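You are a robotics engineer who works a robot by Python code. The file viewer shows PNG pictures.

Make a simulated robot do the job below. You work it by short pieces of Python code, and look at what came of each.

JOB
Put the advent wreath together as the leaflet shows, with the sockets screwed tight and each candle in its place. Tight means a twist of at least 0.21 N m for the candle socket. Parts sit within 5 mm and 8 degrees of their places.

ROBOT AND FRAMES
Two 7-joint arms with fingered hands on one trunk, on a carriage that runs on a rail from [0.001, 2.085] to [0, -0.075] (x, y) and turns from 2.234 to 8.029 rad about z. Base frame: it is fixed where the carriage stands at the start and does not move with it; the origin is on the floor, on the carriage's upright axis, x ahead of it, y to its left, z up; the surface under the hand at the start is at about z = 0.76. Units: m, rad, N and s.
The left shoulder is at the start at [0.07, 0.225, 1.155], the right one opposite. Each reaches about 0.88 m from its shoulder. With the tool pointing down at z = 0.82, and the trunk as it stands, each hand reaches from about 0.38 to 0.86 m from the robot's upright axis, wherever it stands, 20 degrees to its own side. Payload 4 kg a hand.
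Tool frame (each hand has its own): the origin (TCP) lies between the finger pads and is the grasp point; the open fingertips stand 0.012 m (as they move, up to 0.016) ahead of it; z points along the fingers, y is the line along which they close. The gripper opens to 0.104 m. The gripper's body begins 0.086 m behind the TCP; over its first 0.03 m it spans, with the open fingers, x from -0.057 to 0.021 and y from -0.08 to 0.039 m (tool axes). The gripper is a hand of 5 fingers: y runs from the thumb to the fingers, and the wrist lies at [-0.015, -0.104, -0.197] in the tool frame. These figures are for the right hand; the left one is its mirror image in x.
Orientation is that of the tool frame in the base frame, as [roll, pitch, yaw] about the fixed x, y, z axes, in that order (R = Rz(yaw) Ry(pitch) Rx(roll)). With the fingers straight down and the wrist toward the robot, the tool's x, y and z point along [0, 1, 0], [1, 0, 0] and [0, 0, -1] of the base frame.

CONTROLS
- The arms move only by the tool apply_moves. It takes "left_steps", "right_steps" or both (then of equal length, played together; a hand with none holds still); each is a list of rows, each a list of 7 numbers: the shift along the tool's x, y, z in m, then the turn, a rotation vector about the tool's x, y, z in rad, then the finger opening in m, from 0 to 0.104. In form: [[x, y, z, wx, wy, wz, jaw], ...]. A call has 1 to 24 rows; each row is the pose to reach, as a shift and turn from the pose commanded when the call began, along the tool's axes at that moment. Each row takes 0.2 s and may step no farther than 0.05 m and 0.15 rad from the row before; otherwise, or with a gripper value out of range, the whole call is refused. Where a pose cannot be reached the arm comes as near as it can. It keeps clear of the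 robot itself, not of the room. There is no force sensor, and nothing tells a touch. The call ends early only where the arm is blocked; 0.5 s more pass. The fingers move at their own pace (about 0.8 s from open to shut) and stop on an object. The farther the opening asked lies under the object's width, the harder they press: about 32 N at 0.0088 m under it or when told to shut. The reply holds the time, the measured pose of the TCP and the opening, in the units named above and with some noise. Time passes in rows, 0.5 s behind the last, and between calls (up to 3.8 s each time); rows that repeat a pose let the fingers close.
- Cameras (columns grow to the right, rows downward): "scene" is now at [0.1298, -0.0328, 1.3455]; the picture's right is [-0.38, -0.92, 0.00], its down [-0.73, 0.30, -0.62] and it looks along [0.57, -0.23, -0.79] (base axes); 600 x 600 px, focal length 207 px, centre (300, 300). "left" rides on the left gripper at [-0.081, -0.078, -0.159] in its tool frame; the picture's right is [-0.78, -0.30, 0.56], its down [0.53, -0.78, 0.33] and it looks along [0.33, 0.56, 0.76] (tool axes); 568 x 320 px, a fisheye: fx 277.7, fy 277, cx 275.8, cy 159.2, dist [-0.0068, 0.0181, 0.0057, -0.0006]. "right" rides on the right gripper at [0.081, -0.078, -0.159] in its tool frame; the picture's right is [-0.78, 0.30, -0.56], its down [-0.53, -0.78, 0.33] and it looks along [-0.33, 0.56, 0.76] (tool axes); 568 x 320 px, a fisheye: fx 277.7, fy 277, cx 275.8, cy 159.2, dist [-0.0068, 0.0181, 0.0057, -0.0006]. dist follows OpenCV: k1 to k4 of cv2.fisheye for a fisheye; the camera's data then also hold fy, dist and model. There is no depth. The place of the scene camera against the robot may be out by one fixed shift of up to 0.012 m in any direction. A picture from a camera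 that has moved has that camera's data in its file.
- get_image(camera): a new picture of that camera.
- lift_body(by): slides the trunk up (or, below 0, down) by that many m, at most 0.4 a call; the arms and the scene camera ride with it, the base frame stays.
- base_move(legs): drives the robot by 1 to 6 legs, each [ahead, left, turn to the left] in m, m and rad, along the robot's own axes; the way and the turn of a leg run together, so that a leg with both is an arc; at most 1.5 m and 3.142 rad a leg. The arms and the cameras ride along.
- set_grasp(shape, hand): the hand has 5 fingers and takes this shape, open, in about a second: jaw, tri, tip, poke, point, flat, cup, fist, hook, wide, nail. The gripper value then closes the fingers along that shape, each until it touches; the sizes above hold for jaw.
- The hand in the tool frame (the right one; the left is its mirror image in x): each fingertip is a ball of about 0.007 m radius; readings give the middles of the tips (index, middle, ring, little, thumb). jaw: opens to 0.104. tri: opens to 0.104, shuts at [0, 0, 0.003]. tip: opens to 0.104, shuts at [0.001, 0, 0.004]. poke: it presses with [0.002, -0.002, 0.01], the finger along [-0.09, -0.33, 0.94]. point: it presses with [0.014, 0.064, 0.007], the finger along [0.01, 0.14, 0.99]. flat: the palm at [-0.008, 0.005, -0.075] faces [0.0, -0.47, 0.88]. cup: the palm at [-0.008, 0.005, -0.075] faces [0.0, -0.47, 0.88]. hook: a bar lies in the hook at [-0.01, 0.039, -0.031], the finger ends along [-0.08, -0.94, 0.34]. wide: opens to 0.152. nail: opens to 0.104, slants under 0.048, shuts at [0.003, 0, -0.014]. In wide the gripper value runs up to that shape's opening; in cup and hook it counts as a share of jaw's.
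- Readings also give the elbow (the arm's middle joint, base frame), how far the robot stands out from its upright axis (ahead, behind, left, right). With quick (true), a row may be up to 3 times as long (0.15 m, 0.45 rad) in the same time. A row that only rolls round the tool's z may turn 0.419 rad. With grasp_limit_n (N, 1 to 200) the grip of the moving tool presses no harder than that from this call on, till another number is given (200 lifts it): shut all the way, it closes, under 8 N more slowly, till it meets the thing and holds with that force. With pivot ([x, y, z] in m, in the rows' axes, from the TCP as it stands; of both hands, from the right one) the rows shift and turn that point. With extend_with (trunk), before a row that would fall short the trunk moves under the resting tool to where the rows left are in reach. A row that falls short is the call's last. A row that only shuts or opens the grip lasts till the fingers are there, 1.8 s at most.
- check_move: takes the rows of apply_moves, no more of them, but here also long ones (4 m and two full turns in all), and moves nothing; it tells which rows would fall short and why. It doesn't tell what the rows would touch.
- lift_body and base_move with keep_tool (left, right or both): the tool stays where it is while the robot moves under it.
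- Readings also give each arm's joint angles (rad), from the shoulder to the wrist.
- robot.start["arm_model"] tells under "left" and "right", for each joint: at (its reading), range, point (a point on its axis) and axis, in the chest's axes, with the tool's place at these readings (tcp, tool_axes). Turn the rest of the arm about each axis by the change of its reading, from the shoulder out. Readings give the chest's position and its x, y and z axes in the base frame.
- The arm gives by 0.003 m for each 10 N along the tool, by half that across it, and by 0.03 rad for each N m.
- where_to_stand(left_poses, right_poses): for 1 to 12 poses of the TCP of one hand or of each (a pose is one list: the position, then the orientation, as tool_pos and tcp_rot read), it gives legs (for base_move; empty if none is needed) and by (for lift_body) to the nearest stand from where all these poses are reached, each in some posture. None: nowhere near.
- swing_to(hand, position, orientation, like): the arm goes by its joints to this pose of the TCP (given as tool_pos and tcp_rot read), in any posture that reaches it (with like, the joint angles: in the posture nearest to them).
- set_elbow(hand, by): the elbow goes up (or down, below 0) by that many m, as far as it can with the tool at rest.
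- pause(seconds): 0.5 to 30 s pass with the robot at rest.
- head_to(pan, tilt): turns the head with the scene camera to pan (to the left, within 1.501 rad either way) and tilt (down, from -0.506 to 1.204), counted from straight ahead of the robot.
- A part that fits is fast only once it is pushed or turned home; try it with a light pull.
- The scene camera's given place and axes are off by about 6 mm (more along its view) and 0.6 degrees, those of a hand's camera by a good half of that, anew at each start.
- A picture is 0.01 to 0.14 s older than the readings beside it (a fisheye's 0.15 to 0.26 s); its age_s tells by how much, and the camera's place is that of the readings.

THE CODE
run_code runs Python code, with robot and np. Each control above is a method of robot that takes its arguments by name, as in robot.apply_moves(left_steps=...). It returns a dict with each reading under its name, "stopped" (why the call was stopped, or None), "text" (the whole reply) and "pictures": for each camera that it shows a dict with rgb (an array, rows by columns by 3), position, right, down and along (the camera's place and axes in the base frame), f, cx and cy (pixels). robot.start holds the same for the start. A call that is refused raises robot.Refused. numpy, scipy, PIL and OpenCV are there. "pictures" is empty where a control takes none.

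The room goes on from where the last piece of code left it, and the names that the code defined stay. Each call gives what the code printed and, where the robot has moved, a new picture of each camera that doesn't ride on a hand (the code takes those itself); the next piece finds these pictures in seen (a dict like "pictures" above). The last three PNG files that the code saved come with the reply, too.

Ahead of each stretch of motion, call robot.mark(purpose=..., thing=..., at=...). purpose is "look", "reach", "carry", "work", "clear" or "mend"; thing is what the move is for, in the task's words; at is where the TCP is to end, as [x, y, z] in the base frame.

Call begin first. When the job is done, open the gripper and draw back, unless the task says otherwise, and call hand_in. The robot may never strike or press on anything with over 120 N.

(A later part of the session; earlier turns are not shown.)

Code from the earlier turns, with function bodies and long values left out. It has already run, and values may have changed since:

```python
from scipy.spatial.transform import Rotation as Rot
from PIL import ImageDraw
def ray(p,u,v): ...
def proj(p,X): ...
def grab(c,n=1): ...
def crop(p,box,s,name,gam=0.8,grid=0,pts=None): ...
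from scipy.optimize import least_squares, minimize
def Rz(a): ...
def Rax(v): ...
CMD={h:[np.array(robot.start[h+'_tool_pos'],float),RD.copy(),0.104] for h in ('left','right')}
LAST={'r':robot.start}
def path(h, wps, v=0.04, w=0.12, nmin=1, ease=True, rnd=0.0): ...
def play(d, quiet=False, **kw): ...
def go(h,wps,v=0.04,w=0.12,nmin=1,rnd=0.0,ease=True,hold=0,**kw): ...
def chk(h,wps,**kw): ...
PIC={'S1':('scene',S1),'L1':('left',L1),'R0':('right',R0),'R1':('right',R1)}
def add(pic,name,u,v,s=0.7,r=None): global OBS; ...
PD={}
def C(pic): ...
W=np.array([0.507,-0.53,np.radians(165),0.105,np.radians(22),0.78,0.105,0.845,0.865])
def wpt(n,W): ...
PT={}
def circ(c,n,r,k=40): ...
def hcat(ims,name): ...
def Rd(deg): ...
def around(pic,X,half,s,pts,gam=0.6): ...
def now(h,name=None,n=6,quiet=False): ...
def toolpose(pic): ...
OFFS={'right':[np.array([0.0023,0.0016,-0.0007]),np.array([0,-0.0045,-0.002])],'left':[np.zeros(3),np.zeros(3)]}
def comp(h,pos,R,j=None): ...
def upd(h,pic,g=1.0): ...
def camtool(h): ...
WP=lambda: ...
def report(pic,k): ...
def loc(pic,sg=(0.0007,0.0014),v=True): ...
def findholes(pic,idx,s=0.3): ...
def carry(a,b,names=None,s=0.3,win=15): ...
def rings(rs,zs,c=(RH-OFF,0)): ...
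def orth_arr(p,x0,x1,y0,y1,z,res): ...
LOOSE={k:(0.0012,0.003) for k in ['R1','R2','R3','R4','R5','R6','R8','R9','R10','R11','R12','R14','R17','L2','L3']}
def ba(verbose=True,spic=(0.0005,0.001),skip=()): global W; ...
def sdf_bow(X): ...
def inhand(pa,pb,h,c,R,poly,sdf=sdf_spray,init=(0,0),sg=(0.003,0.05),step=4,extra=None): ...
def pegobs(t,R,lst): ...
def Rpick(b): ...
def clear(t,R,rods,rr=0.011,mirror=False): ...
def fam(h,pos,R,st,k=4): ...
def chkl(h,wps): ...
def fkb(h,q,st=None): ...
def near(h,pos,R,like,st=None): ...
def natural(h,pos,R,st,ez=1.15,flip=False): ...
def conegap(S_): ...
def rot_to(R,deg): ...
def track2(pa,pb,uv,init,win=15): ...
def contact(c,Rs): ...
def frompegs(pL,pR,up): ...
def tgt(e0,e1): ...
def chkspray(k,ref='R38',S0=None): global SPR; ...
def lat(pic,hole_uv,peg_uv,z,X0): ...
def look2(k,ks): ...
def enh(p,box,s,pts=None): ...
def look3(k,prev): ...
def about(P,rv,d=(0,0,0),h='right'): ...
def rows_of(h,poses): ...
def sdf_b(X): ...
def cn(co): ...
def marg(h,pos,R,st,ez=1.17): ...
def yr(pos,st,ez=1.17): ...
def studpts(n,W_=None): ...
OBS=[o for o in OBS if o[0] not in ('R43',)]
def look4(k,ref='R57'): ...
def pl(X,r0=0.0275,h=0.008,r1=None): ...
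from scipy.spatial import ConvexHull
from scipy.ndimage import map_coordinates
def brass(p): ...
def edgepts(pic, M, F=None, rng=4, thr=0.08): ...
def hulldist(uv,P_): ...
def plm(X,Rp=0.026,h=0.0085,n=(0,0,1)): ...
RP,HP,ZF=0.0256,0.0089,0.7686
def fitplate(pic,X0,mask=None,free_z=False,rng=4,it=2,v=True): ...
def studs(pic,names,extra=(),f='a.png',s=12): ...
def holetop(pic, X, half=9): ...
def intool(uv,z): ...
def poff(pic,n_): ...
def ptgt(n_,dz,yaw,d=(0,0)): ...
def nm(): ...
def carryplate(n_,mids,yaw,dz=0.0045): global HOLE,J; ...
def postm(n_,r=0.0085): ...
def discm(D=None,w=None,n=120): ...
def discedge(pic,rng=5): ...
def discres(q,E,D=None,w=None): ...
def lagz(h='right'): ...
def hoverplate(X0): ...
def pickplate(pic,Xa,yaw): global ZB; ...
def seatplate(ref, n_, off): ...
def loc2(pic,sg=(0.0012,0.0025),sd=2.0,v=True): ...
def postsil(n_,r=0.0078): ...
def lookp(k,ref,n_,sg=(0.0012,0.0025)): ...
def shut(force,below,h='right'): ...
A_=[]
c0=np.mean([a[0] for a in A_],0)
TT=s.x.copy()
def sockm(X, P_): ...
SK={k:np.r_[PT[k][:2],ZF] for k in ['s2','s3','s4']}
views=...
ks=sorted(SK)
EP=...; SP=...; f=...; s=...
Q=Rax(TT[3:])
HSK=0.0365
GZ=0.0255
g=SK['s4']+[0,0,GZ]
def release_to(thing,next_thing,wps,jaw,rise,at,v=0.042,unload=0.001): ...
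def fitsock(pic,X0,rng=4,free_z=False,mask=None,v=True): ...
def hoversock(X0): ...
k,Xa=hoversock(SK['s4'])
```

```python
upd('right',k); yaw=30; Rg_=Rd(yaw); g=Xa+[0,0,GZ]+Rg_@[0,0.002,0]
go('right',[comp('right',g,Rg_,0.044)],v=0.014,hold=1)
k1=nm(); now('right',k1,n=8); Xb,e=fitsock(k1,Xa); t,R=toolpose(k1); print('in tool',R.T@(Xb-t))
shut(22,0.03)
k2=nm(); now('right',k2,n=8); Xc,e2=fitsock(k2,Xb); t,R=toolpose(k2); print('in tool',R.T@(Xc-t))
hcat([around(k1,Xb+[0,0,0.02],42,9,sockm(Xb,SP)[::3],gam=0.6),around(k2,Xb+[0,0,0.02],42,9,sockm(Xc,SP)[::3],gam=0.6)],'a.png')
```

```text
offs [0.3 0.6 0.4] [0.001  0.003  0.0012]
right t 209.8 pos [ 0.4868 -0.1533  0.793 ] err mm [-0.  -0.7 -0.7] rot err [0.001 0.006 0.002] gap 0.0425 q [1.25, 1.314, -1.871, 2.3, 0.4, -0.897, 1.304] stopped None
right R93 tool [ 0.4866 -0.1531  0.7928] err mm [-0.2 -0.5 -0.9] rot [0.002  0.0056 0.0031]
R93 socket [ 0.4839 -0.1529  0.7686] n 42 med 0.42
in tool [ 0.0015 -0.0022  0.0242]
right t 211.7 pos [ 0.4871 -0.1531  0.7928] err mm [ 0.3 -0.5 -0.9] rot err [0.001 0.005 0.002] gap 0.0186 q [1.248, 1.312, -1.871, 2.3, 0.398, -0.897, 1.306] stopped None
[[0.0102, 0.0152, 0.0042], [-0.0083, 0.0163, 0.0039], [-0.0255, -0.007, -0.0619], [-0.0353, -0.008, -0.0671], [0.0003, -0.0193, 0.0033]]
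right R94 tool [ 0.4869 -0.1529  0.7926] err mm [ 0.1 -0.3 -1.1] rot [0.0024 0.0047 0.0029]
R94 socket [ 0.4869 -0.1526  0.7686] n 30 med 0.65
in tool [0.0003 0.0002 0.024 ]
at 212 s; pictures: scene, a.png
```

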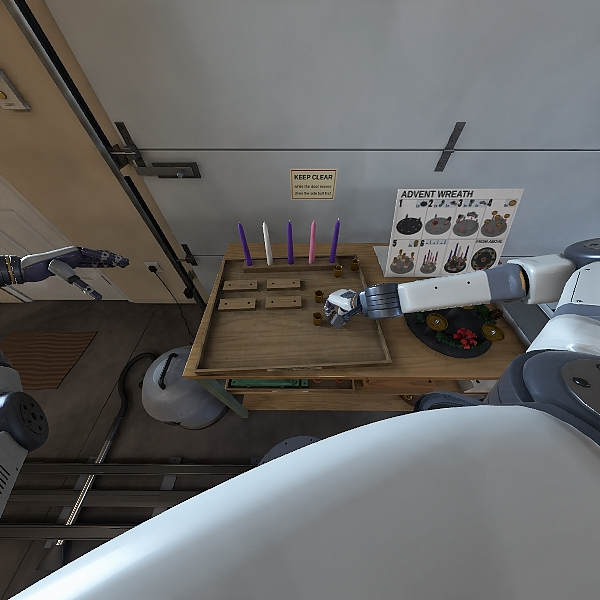

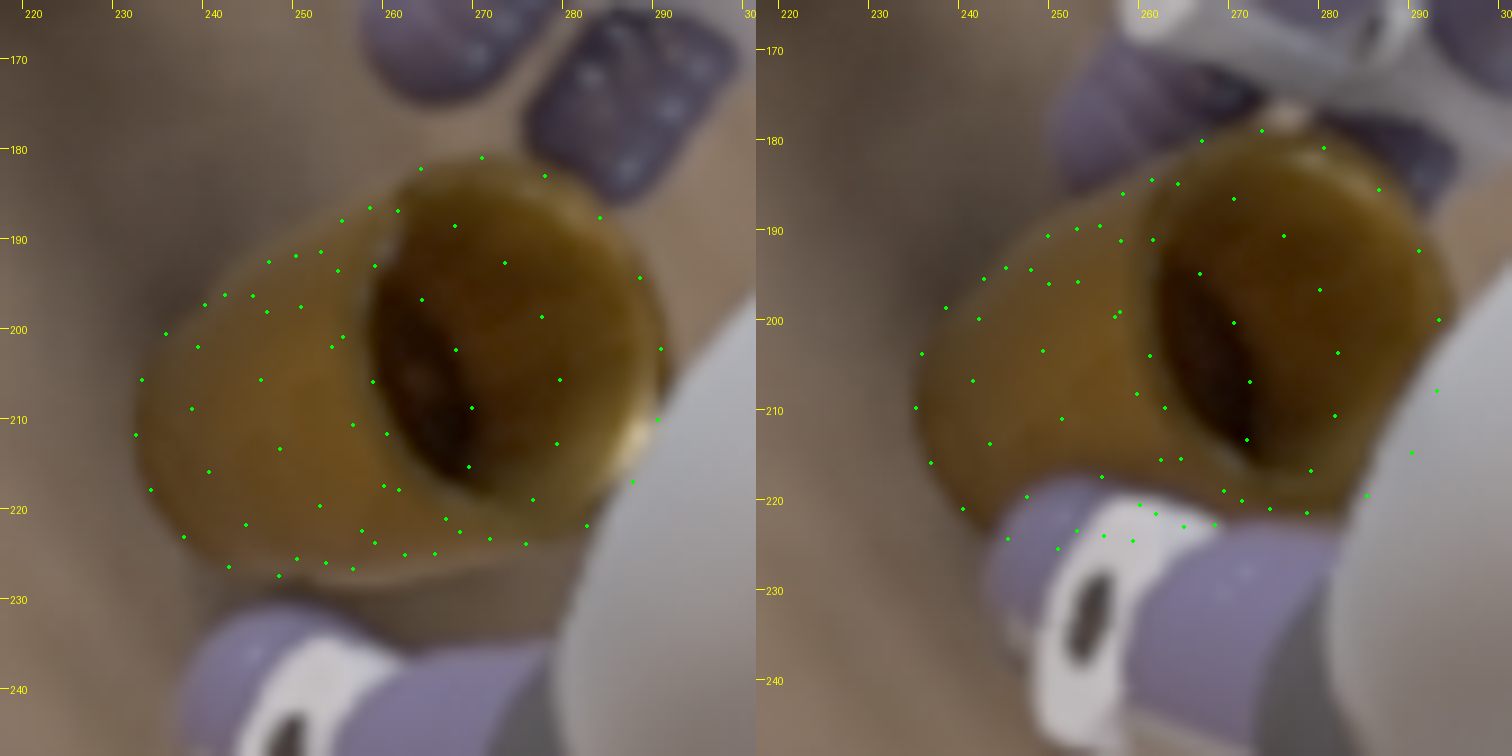

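```python
def sockp(X,ax,P_=None,n=48):
    P_=SP if P_ is None else P_; H=P_[-1]; m=len(P_)-1; ax=np.array(ax,float); ax=ax/np.linalg.norm(ax)
    return np.concatenate([circ(X+ax*H*i/(m-1),ax,P_[i],n) for i in range(m)])
vs=[('R93',Xb,lambda e:(e[:,0]<289)|(e[:,1]<203)),('R92',Xa,lambda e:e[:,1]<224),('R66',SK['s4'],None),('R64',SK['s4'],None),('R64',SK['s3'],None),('R92',SK['s3'],None)]
SP5=[0.0124,0.0135,0.0138,0.0138,0.0138,0.0142,0.0365]; Xs=[v[1].copy() for v in vs]
for it in range(2):
    Es=[]
    for v,X_ in zip(vs,Xs):
        e=edgepts(v[0],sockm(X_,SP5),rng=3); Es.append(e[v[2](e)] if v[2] else e)
    f=lambda x: np.concatenate([hulldist(proj(C(v[0]),sockm(np.r_[x[7+2*i:9+2*i],ZF],x[:7])),e) for i,(v,e) in enumerate(zip(vs,Es))]+[(x[:6]-0.0136)/0.001,[(x[6]-0.0365)/0.001]])
    s=least_squares(f,np.r_[SP5,np.concatenate([X_[:2] for X_ in Xs])],x_scale=0.001,loss='cauchy',f_scale=0.5); SP5=list(s.x[:7]); Xs=[np.r_[s.x[7+2*i:9+2*i],ZF] for i in range(len(vs))]
    print(s.x,np.median(np.abs(s.fun)))
SP=SP5; HSK=SP[-1]
t,R=toolpose('R93'); print('R93 in tool',R.T@(Xs[0]-t))
J=CMD['right'][2]
S_=wpt('p0',W)
for y0,y1 in [(160,-150),(150,-130)]:
    wps=[(CMD['right'][0]+[0,0,0.08],CMD['right'][1],J),([0.55,-0.33,0.91],Rd(100),J),(S_+[0,0,0.06],Rd(y0),J)]+[(S_+[0,0,0.02],Rd(y),J) for y in np.linspace(y0,y1,16)]
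    chkl('right',wps)
```

```text
[ 0.0117  0.0124  0.0131  0.0138  0.0136  0.0142  0.0392  0.483  -0.1528  0.4844 -0.1529  0.4852 -0.154   0.4848 -0.1539  0.4876 -0.097   0.4876 -0.0962] 0.2833629941830367
[ 0.0117  0.0124  0.0131  0.0136  0.0136  0.0144  0.0393  0.4831 -0.1527  0.4843 -0.1531  0.4852 -0.1539  0.4847 -0.1538  0.4876 -0.0971  0.4875 -0.0963] 0.273915102187404
R93 in tool [ 0.0021 -0.0028  0.0242]
every row is in reach
every row is in reach
at 212 s; pictures: scene
```

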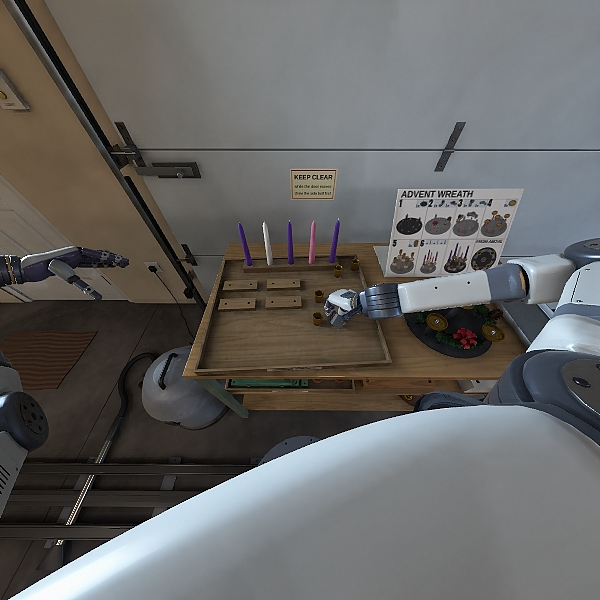

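```python
def fitheld(pic,B0,ax0=(0,0,-1),v=True,sz=0.0007):
    # pose of the held socket in the tool frame (bottom centre, axis)
    q=camtool('right'); q['rgb']=PIC[pic][1]['rgb']; B=np.array(B0,float); ax=np.array(ax0,float)
    F=brass(q)
    for i in range(2):
        uv=proj(q,sockp(B,ax)); hv=uv[ConvexHull(uv).vertices]; e=_edges(F,hv,3.5 if i==0 else 2.5)
        e=e[~((e[:,0]>241)&(e[:,1]>214))&~((e[:,0]>288)&(e[:,1]>198))]
        f=lambda x: np.r_[hulldist(proj(q,sockp(x[:3],[x[3],x[4],-1])),e)/0.6,(x[2]-B0[2])/sz,x[3:]/0.03]
        s=least_squares(f,np.r_[B,ax[:2]/-ax[2]],x_scale=[0.001]*3+[0.03]*2,loss='cauchy',f_scale=1.0); B=s.x[:3]; ax=np.r_[s.x[3:],-1]; ax/=np.linalg.norm(ax)
    if v: print(pic,'held bottom',(B*1000).round(1),'tilt deg',np.degrees(ax[:2]).round(1),'n',len(e),'med',(np.median(np.abs(s.fun[:-3]))*0.6).round(2))
    im=crop(q,(225,170,305,240),9,None,gam=0.6,grid=10,pts=np.r_[proj(q,sockp(B,ax,n=24)[[*range(24),*range(120,144)]])])
    d=ImageDraw.Draw(im)
    for x in e: X_=(x[0]-225+0.5)*9;Y_=(x[1]-170+0.5)*9; d.ellipse([X_-2,Y_-2,X_+2,Y_+2],fill=(255,0,0))
    return B,ax,im
def _edges(F,hv,rng,thr=0.08,N=64):
    out=[]; n_=len(hv); L=np.r_[0,np.cumsum(np.linalg.norm(np.roll(hv,-1,0)-hv,axis=1))]
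    for s in np.linspace(0,L[-1],N,endpoint=False):
        i=np.searchsorted(L,s,'right')-1; a,b=hv[i],hv[(i+1)%n_]; x=a+(b-a)*(s-L[i])/(L[i+1]-L[i]); d=(b-a)/np.linalg.norm(b-a); nr=np.array([d[1],-d[0]])
        ts=np.arange(-rng,rng+0.01,0.25); P_=x+ts[:,None]*nr
        v=map_coordinates(F,[P_[:,1],P_[:,0]],order=1); g=-(v[4:]-v[:-4]); j=g.argmax()
        if g[j]>thr*0.5 and 0<j<len(g)-1 and v[:4].mean()-v[-4:].mean()>thr: out.append(P_[j+2])
    return np.array(out).reshape(-1,2)
B0=np.array([0.0005,0.0,0.0242]); B1,ax1,im0=fitheld('R94',B0)
robot.mark(purpose='carry',thing='candle socket',at=list(map(float,S_+[0,0,0.024])))
p,Rc,J=CMD['right']
ps=path('right',[(p+[0,0,0.06],Rc,J),([0.53,-0.27,0.90],Rd(85),J)],v=0.036,w=0.145,rnd=0.7)
play({'right':ps},quiet=True); k=nm(); now('right',k,n=6,quiet=True); B2,ax2,im1=fitheld(k,B1)
OFFS['right'][0]=np.zeros(3); OFFS['right'][1]=np.zeros(3)
def stgt(n_,dz,yaw,B,ax=None,d=(0,0)):
    R=Rd(yaw)
    if ax is not None:
        a=R@ax; v_=np.cross(a,[0,0,1.]); R=Rax(v_)@R
    return comp('right',wpt(n_,W)+[d[0],d[1],dz]-R@B,R,J)
go('right',[stgt('p0',0.045,155,B2),stgt('p0',0.006,160,B2)],v=0.036,w=0.145,rnd=0.7,hold=1)
k=nm(); now('right',k,n=10); print(k)
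hcat([im0,im1],'b.png')
crop(PIC[k][1],(0,0,400,320),4,'a.png',gam=0.6,grid=20,pts=proj(C(k),WP()[8:]))
```

```text
R94 held bottom [ 0.2 -0.7 24.3] tilt deg [0.5 2.8] n 33 med 0.4
R95 held bottom [ 0.4 -0.9 24.2] tilt deg [0.6 2.8] n 37 med 0.38
right t 217.2 pos [ 0.5912 -0.4651  0.8717] err mm [ 0.3 -0.7  0.5] rot err [ 0.003  0.004 -0.   ] gap 0.0189 q [1.447, 1.241, -1.723, 0.949, 1.967, -1.923, -2.702] stopped None
right R96 tool [ 0.5907 -0.4646  0.8715] err mm [-0.2 -0.2  0.3] rot [ 0.003   0.0045 -0.0009]
R96
at 217 s; pictures: scene, b.png, a.png
```

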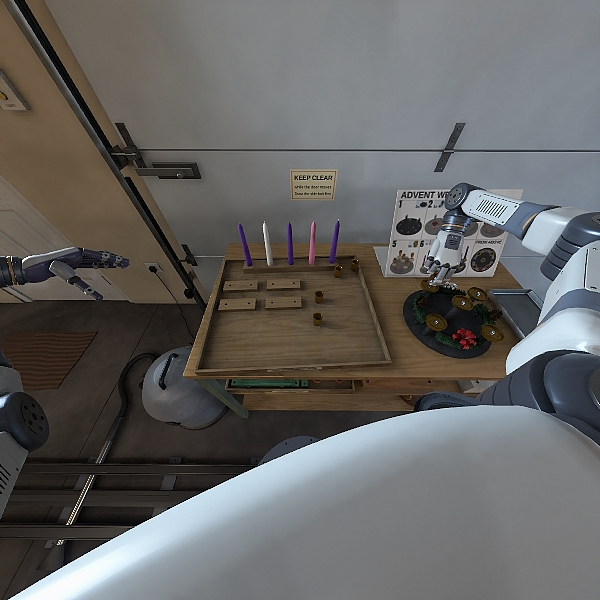

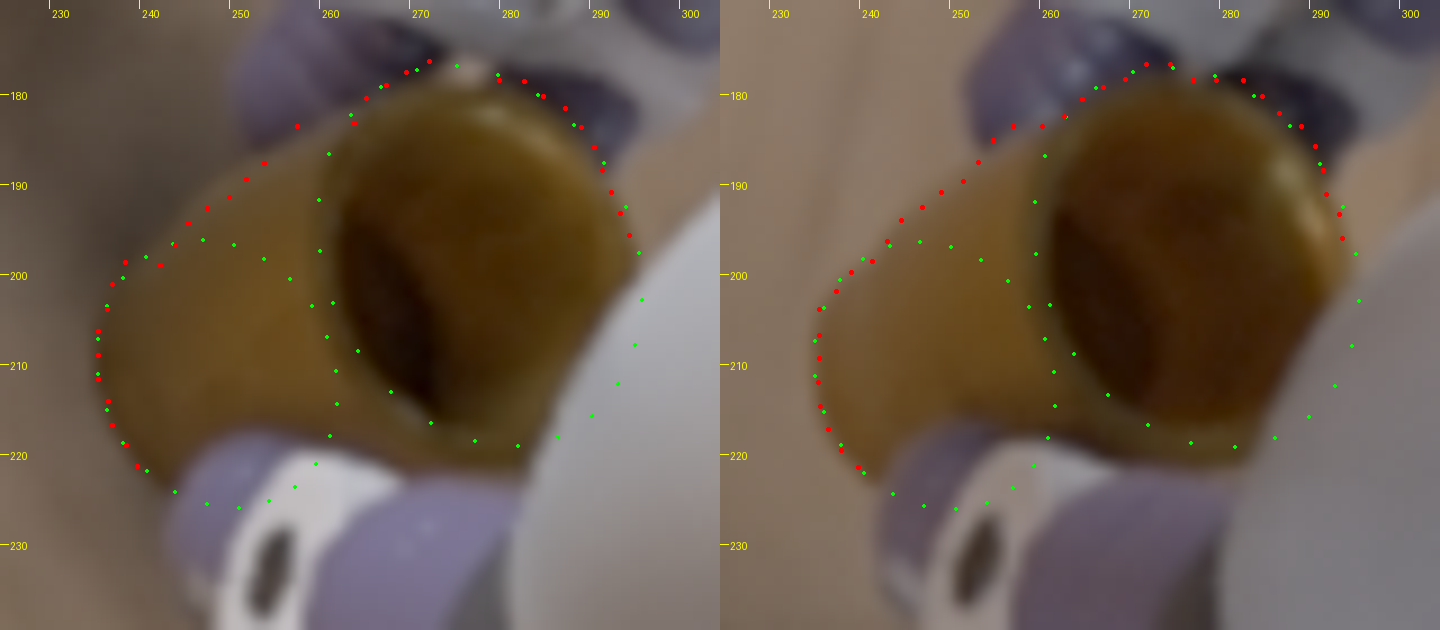

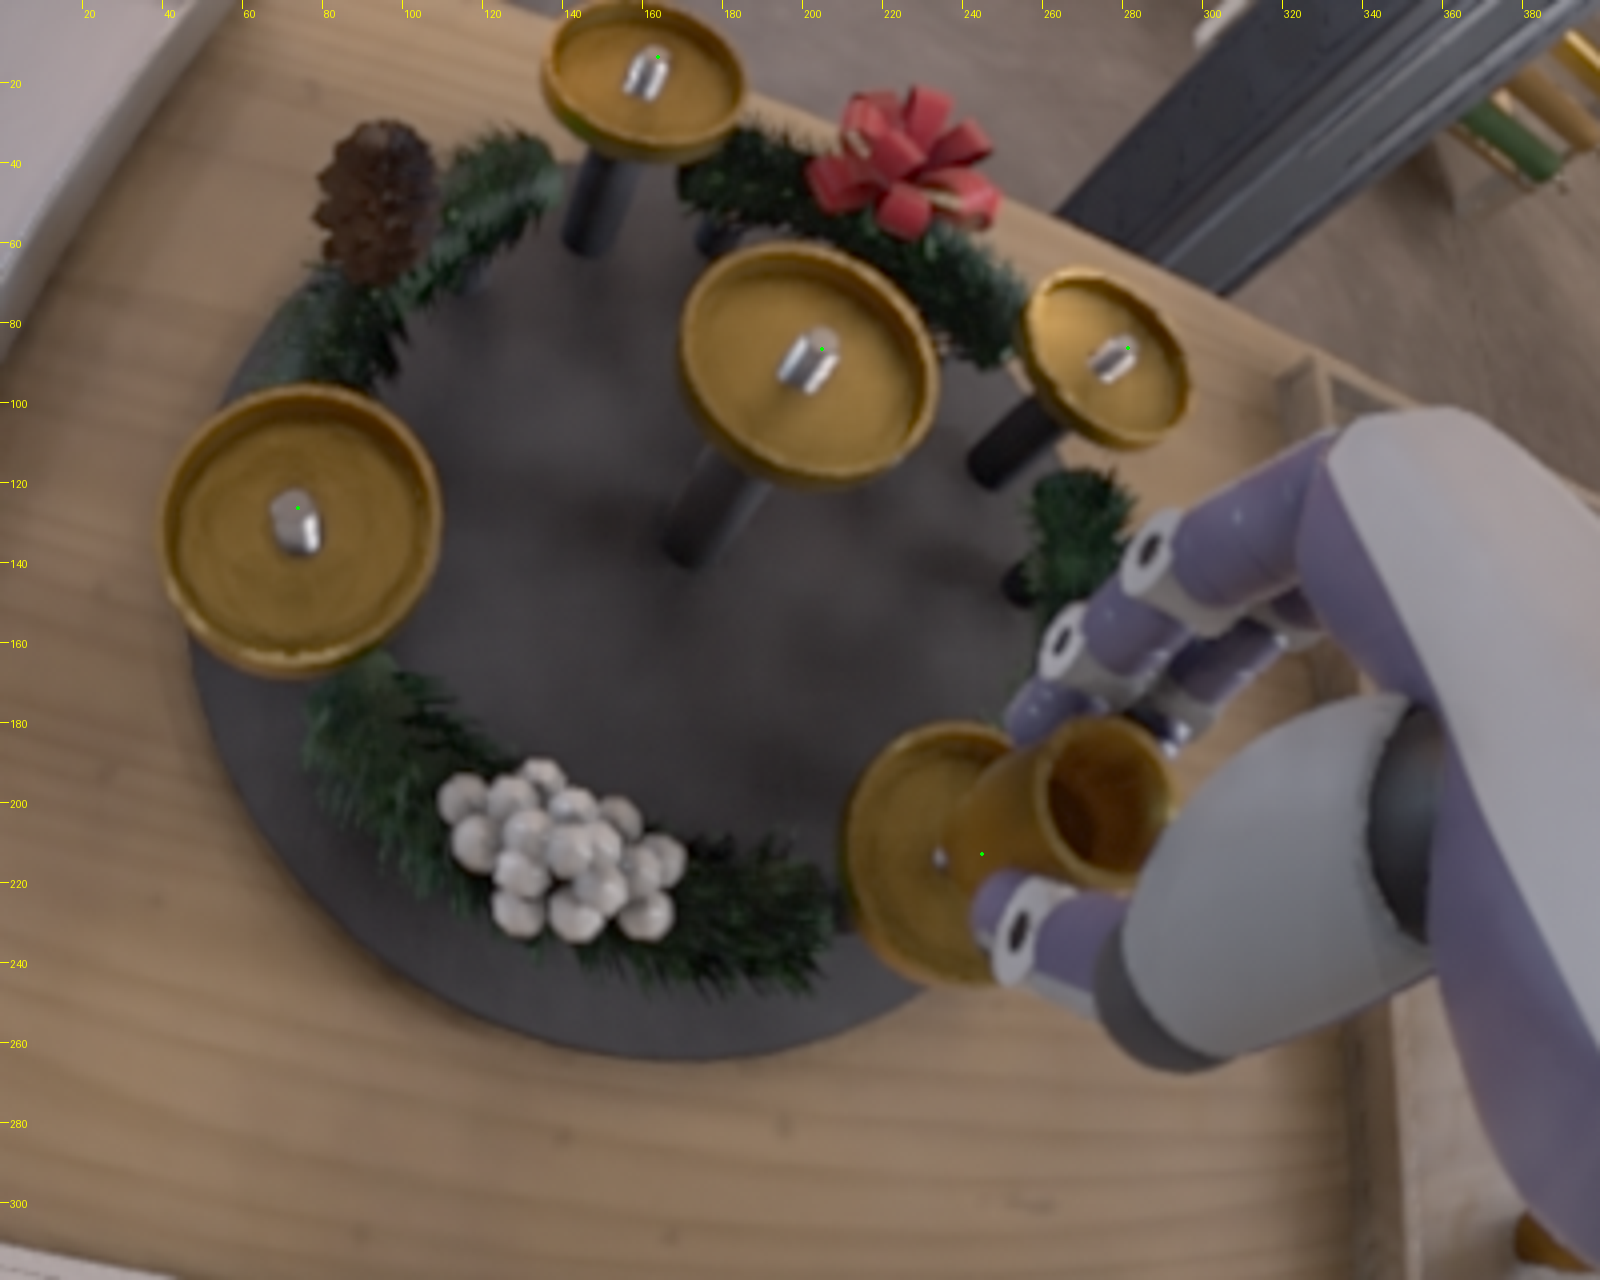

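```python
def rimfit(pic,c0,z,r=0.012,free_r=False,v=True):
    q=camtool('right'); G=np.asarray(PIC[pic][1]['rgb'],float); G=G[...,1]+0.5*G[...,2]; c=np.array(c0,float)[:2]
    for it in range(2):
        ring=circ(np.r_[c,z],[0,0,1],r,48); uv=proj(q,ring); cu=proj(q,np.r_[c,z]); pts=[]
        for x in uv:
            nr=(x-cu)/np.linalg.norm(x-cu); ts=np.arange(-3.5,3.51,0.25) if it==0 else np.arange(-2,2.01,0.25); P_=x+ts[:,None]*nr
            if (x[0]>284 and x[1]>199): continue
            vv=map_coordinates(G,[P_[:,1],P_[:,0]],order=1); g=vv[4:]-vv[:-4]; j=g.argmax()
            if g[j]>3 and 0<j<len(g)-1: pts.append(P_[j+2])
        pts=np.array(pts)
        def f(x):
            d=np.array([ray(q,*p_) for p_ in pts]); X=q['position']+d*((z-q['position'][2])/d[:,2])[:,None]
            return (np.linalg.norm(X[:,:2]-x[:2],axis=1)-(x[2] if free_r else r))*1000
        s=least_squares(f,np.r_[c,r] if free_r else c,x_scale=0.001,loss='cauchy',f_scale=0.3); c=s.x[:2]
        if free_r: r=s.x[2]
    if v: print(pic,'rim',(c*1000).round(2),'r',round(r*1000,2),'n',len(pts),'med',np.median(np.abs(s.fun)).round(2))
    return c,r
zr=0.0242-HSK
rimfit('R93',(0.002,-0.0028),zr,free_r=True); rimfit('R93',(0.002,-0.0028),zr)
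for k_ in ['R94','R95','R96']: rimfit(k_,(0.0005,0.0003),zr,free_r=True); rimfit(k_,(0.0005,0.0003),zr)
studs('R96',['p3','p2','pc','p1'],[crop(PIC['R96'][1],(222,195,254,227),12,None,gam=0.6,grid=10)])
```

```text
R93 rim [ 2.66 -3.52] r 11.74 n 34 med 0.19
R93 rim [ 2.45 -3.41] r 12.0 n 33 med 0.22
R94 rim [ 1.  -0.8] r 11.79 n 34 med 0.23
R94 rim [ 0.96 -0.66] r 12.0 n 34 med 0.31
R95 rim [ 1.81 -0.55] r 12.04 n 36 med 0.19
R95 rim [ 1.84 -0.56] r 12.0 n 36 med 0.2
R96 rim [ 0.61 -0.61] r 12.36 n 36 med 0.14
R96 rim [ 0.91 -0.79] r 12.0 n 38 med 0.27
{'p3': [73.9, 126.6], 'p2': [163.9, 13.9], 'pc': [205.0, 86.7], 'p1': [281.4, 86.4]}
at 217 s; pictures: a.png
```

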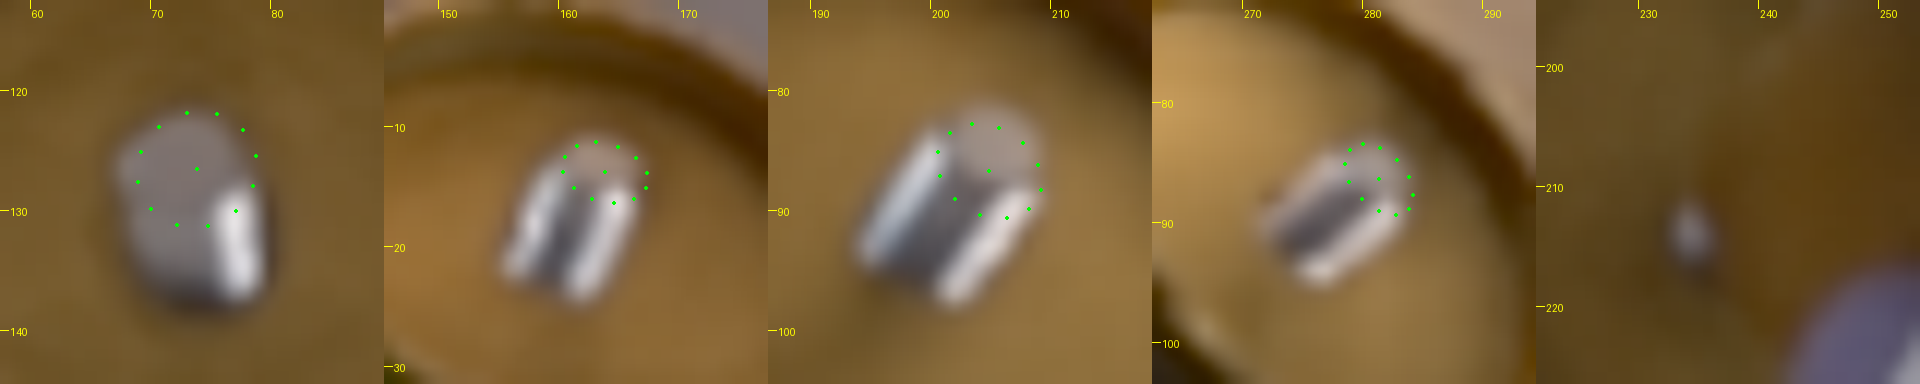

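```python
add('R96','p3',72.5,126.2,0.4); add('R96','p2',163.6,13.2,0.4); add('R96','pc',205.2,84.9,0.4); add('R96','p1',281.2,85.7,0.4)
for k_ in ['R73','R74','R76','R84','R89','R96']: LOOSE[k_]=(0.001,0.002)
OBS=[o for o in OBS if o[0] not in('R74','R76','R91','R81','R40','R41','R42')]
ba(1); print(PD['R96']*1000)
BS=np.array([0.00045,-0.0005,0.0242])
def soff(pic,n_):
    t,R=toolpose(pic); d=(t+R@BS-wpt(n_,W))*1000; print(pic,'socket bottom - stud top (mm)',d.round(1)); return d
off=soff('R96','p0'); print([ (o[1],(proj(C('R96'),wpt(o[1],W))-o[2:4]).round(1)) for o in OBS if o[0]=='R96'])
# plates as extra check
def platem(n_): return plm(wpt(n_,W)-[0,0,0.0122],RP,HP)
crop(PIC['R96'][1],(200,170,280,255),10,'a.png',gam=0.6,grid=10,pts=proj(C('R96'),np.r_[platem('p0')[::2],circ(wpt('p0',W)-[0,0,0.0095],[0,0,1],0.004,16)]))
```

```text
cost 204.7 nobs 404
scene [ -0.7   4.9   9.7  -4.3  -8.5 -14.5] sd [1.5 2.1 1.1 2.9 2.  1.1]
left [ 2.2  4.3  6.3 -4.2  3.6  5.6] sd [1.  1.2 1.1 2.2 2.1 1.6]
right [ 3.8  3.   1.  -4.8  3.5 -4.4] sd [0.4 0.3 0.5 0.8 0.8 0.7]
W [ 0.5046 -0.5175  2.9007  0.1021  0.3843  0.7801  0.1017  0.8397  0.8607] deg [166.1961  22.016 ] sd [0.2 0.2 0.8 0.1 0.5 0.7 0.1 0.7 0.7]
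big [('R39', 'p0', array([0.6, 1.3]), 0.48999999999999994), ('R57', 'p3', array([-0.4, -1. ]), 0.4), ('R70', 'pc', array([0.2, 0.7]), 0.3)]
[-0.105   0.5296  1.7771 -0.836   0.2     0.3263]
R96 socket bottom - stud top (mm) [-0.8  0.7  6. ]
[('p3', array([ 0.4, -0.3])), ('p2', array([-0.2, -0.1])), ('pc', array([-0.3,  0.4])), ('p1', array([0.1, 0.1]))]
at 217 s; pictures: a.png
```

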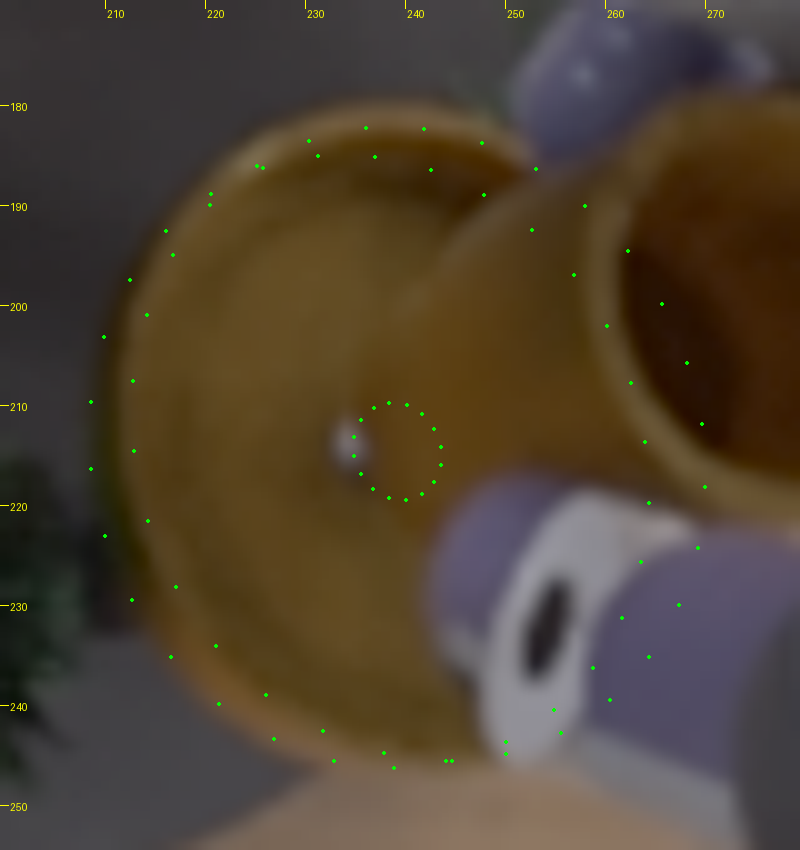

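```python
p,Rc,_=CMD['right']; d=np.array([0.0006,-0.0010,0])
play({'right':[(p+d+[0,0,-0.003],Rc,J),(p+d+[0,0,-0.006],Rc,J),(p+d+[0,0,-0.009],Rc,J),(p+d+[0,0,-0.009],Rc,J)]})
def looks(ref,n_,box=(200,160,310,255)):
    k=nm(); now('right',k,n=8); PD[k]=PD.get(ref,np.zeros(6)).copy()
    try: carry(ref,k,win=17)
    except Exception as ex_: print(ex_)
    loc2(k); soff(k,n_); rimfit(k,BS,BS[2]-HSK)
    hcat([crop(PIC[x][1],box,7,None,gam=0.6,grid=10) for x in (ref,k)],'a.png'); return k
k=looks('R96','p0')
```

```text
right t 218.3 pos [ 0.5918 -0.4659  0.8621] err mm [ 0.3 -0.5 -0.1] rot err [ 0.003  0.003 -0.002] gap 0.0189 q [1.426, 1.23, -1.723, 0.93, 1.97, -1.908, -2.716] stopped None
right R97 tool [ 0.5916 -0.4657  0.862 ] err mm [ 0.1 -0.3 -0.2] rot [ 0.0026  0.0023 -0.0027]
R97 PD [-0.3  0.4  2.1  0.7  1.1  0.5] res [[0.1, -0.1], [-0.3, -0.2], [-0.2, 0.4], [0.2, 0.1]] disc 34 [-3.9  1.2  0.5 -2.2  0.4 -3.3 -0.   0.2  0.2  0.1  0.1  0.5]
R97 socket bottom - stud top (mm) [-0.4 -0.3 -3.6]
R97 rim [ 1.14 -0.97] r 12.0 n 37 med 0.3
at 218 s; pictures: scene, a.png
```

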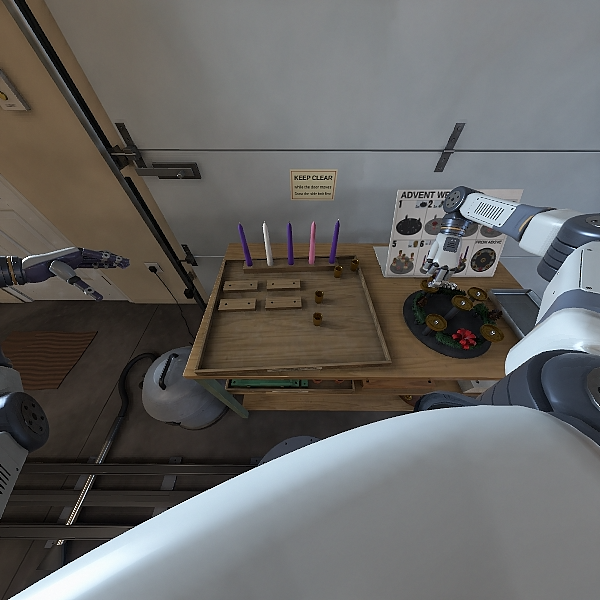

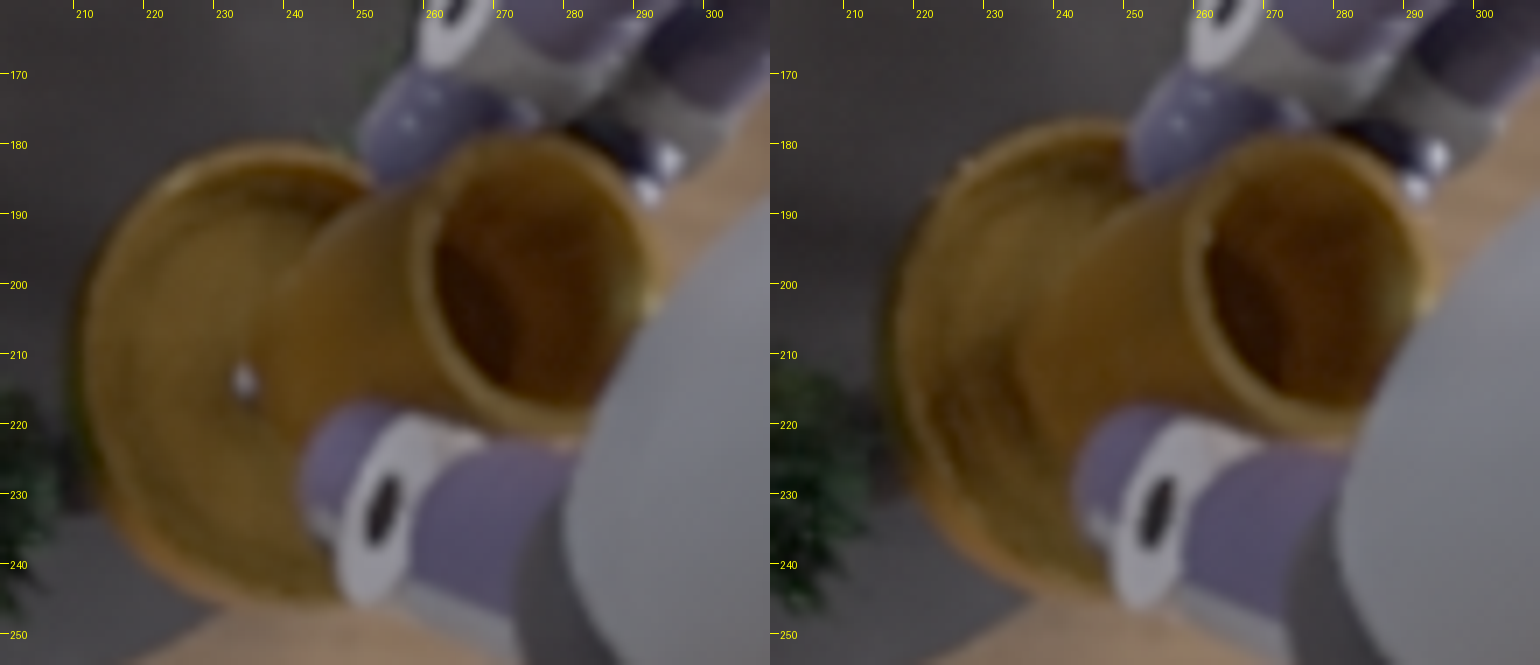

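```python
robot.mark(purpose='work',thing='candle socket',at=list(map(float,wpt('p0',W)+[0,0,0.015])))
p,Rc,_=CMD['right']
play({'right':[(p+[0,0,-0.002],Rc,J),(p+[0,0,-0.0045],Rc,J),(p+[0,0,-0.0045],Rc,J)]})
k=looks(k,'p0')
```

```text
right t 219.1 pos [ 0.5922 -0.4651  0.8606] err mm [0.7 0.3 2.9] rot err [ 0.002  0.004 -0.002] gap 0.0192 q [1.499, 1.227, -1.834, 0.93, 2.012, -1.892, -2.724] stopped None
right R98 tool [ 0.5918 -0.4656  0.8607] err mm [ 0.3 -0.2  3. ] rot [ 0.0017  0.0032 -0.0037]
R98 PD [-0.8  0.3  3.   0.9  0.8  0.9] res [[0.0, -0.1], [-0.3, -0.3], [-0.1, 0.3], [0.1, 0.2]] disc 37 [ 0.7  0.7  0.9 -1.6  0.4 -4.  -4.2 -0.2 -0.1  0.6  0.4  0.7  0.4]
R98 socket bottom - stud top (mm) [-0.8 -0.3 -5.9]
R98 rim [ 0.51 -1.68] r 12.0 n 35 med 0.28
at 219 s; pictures: scene, a.png
```

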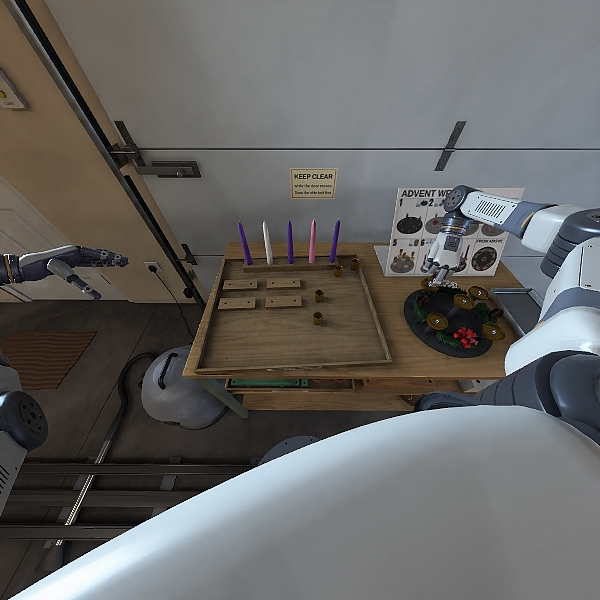

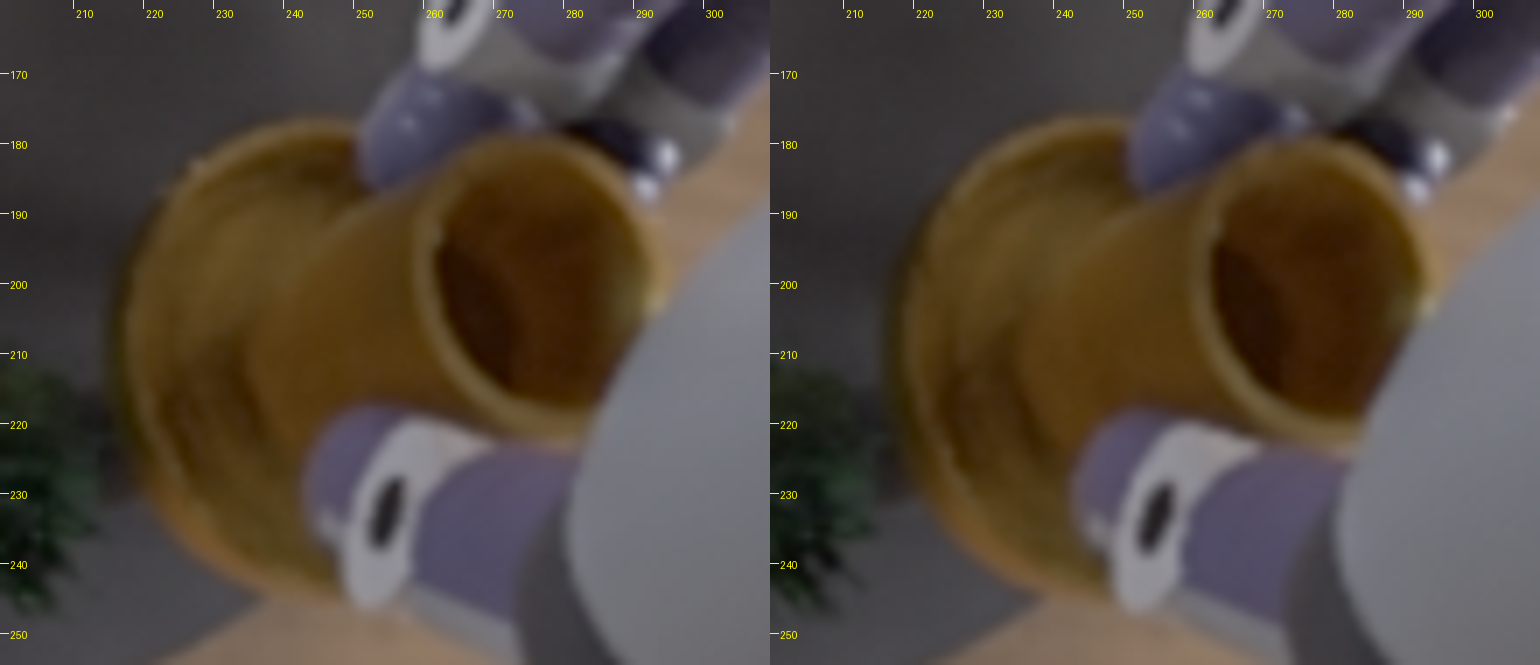

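```python
def yawof(R): return np.degrees(np.arctan2(R[1,1],R[0,1]))
def turn(deg,dz=0.0,step=0.2,jaw=None,piv=None,hold=0,ease=True,quiet=False,tail=None,**kw):
    # turn about the vertical through the socket's axis (deg<0: clockwise)
    p,Rc,j=CMD['right']; piv=BS*[1,1,0] if piv is None else piv; c=p+Rc@piv; a=np.radians(deg); j=j if jaw is None else jaw
    n=int(np.ceil(abs(a)/step))+(1 if ease else 0); w=np.ones(n)
    if ease and n>3: w[0]=w[-1]=0.5
    fr=np.cumsum(w)/w.sum()
    ps=[(c+Rz(a*f)@(p-c)+[0,0,dz*f],Rz(a*f)@Rc,j) for f in fr]
    return play({'right':ps+[ps[-1]]*hold},quiet=quiet,**kw)
try:
    turn(-155,dz=-0.0005,hold=1)
except robot.Refused as ex_:
    print('refused',ex_); turn(-155,dz=-0.0005,step=0.148,hold=1)
k=nm(); now('right',k,n=8); loc2(k); soff(k,'p0'); rimfit(k,BS,BS[2]-HSK); PIC['Sx']=('scene',grab('scene',16))
hcat([crop(PIC[k][1],(0,0,400,320),2,None,gam=0.6,grid=20,pts=proj(C(k),np.r_[WP()[8:],discm()[:120:3]])),crop(PIC['Sx'][1],(390,250,520,370),6,None,gam=0.6,grid=10,pts=proj(C('Sx'),WP()[8:]))],'a.png')
print(LAST['r']["right joints allow a turn about the tool's z of"])
```

```text
right t 222.7 pos [ 0.5944 -0.4649  0.8602] err mm [2.  1.5 3. ] rot err [ 0.005 -0.001  0.001] gap 0.0185 q [1.166, 1.838, -1.588, 1.831, 1.25, -0.543, 0.506] stopped None
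right R99 tool [ 0.5935 -0.4655  0.8598] err mm [1.1 0.8 2.6] rot [ 0.0052 -0.0006  0.0004]
R99 PD [-0.4 -0.1  0.   0.  -0.4  0.2] res  disc 29 [-0.1 -0.4 -0.4 -0.3 -0.1  0.8  0.8  0.8 -0.5 -1. ]
R99 socket bottom - stud top (mm) [ 1.2  0.2 -4.3]
R99 rim [ 0.47 -2.07] r 12.0 n 36 med 0.32
[2.618, 0.0]
at 223 s; pictures: scene, a.png
```

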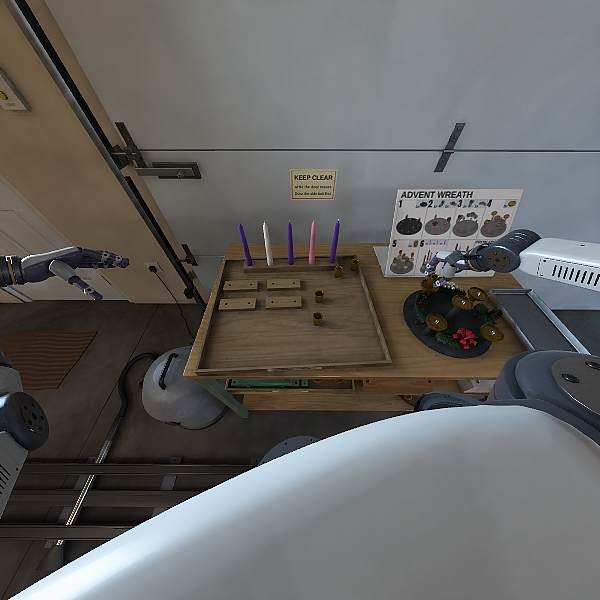

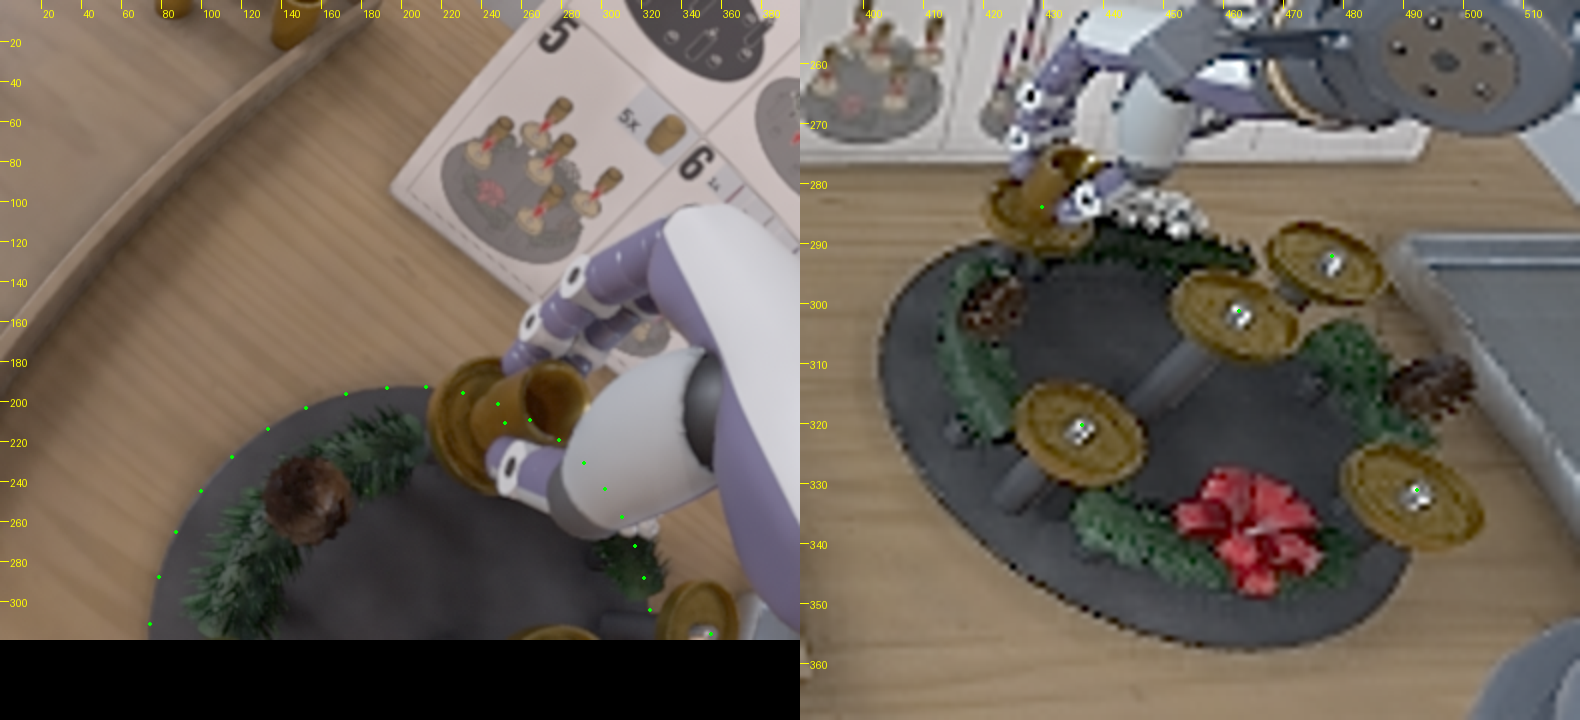

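```python
print(yawof(CMD['right'][1]))
p,Rc,_=CMD['right']; c=p+Rc@(BS*[1,1,0])
chkl('right',[(p,Rz(np.radians(-a))@Rc,J) for a in np.linspace(10,165,16)])
turn(-150,dz=-0.0006,hold=1)
k=nm(); now('right',k,n=8); loc2(k); soff(k,'p0'); rimfit(k,BS,BS[2]-HSK); PIC['Sx']=('scene',grab('scene',16))
hcat([crop(PIC[k][1],(0,0,400,320),2,None,gam=0.6,grid=20,pts=proj(C(k),np.r_[WP()[8:],discm()[:120:3]])),crop(PIC['Sx'][1],(390,250,520,370),6,None,gam=0.6,grid=10,pts=proj(C('Sx'),WP()[8:]))],'a.png')
print(LAST['r']['text'])
```

```text
4.99999999999999
every row is in reach
right t 226.0 pos [ 0.5919 -0.4671  0.8586] err mm [ 0.7 -1.2  2. ] rot err [ 0.003 -0.005 -0.005] gap 0.0185 q [1.262, 1.271, -1.47, 1.293, 1.4, -1.986, 2.918] stopped None
right R100 tool [ 0.5916 -0.4664  0.8587] err mm [ 0.4 -0.5  2.1] rot [ 0.0032 -0.0056 -0.0038]
R100 PD [-1.8 -1.4 -1.6  2.  -2.5  0.3] res  disc 48 [ 1.1  1.3  0.9  0.3  0.7  0.6  0.4  0.5  0.4  0.4  0.2 -0.  -0.2 -1.   0.3  0.5]
R100 socket bottom - stud top (mm) [ 2.8 -4.2 -4.6]
R100 rim [ 0.23 -1.88] r 12.0 n 31 med 0.21
time_s: 226.0
left_tool_pos: [0.5008, 0.4382, 0.96]
left_tcp_rot: [3.049, 0.796, 1.443]
left_finger_gap: 0.1038
left_shape: jaw
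left_fingertips: [[-0.0064, 0.0579, 0.0035], [0.0106, 0.0592, 0.0044], [0.0279, 0.0601, 0.0001], [0.0436, 0.0569, -0.0189], [-0.0002, -0.0596, 0.002]]
left_joint angles: [0.892, 0.461, 0.016, 1.004, 1.309, -1.655, -0.206]
left_elbow: [0.1603, 0.4058, 0.981]
right_tool_pos: [0.5919, -0.4671, 0.8586]
right_tcp_rot: [-3.136, 0.0, -0.965]
right_finger_gap: 0.0185
right_shape: tri
right_fingertips: [[0.0093, 0.0149, 0.0032], [-0.0088, 0.015, 0.0028], [-0.0251, -0.0038, -0.066], [-0.0372, -0.0051, -0.0713], [0.001, -0.0189, 0.0025]]
right_joint angles: [1.262, 1.271, -1.47, 1.293, 1.4, -1.986, 2.918]
right_elbow: [0.3742, -0.4988, 1.1235]
right joints allow a turn about the tool's z of: [0.0, -2.618]
trunk travel left (down, up): [-0.653, 0.287]
robot x, y, heading: [0.0006, -0.0578, 0.374]
stands out: [0.989, 0.228, 2.245, 0.627]
chest position: [0.0011, -0.06, 1.1585]
chest axes: [[0.9296, 0.3686, 0.0002], [-0.3686, 0.9296, -0.0003], [-0.0003, 0.0002, 1.0]]
head pan, tilt: [-0.391, 0.906]
at 226 s; pictures: scene, a.png
```

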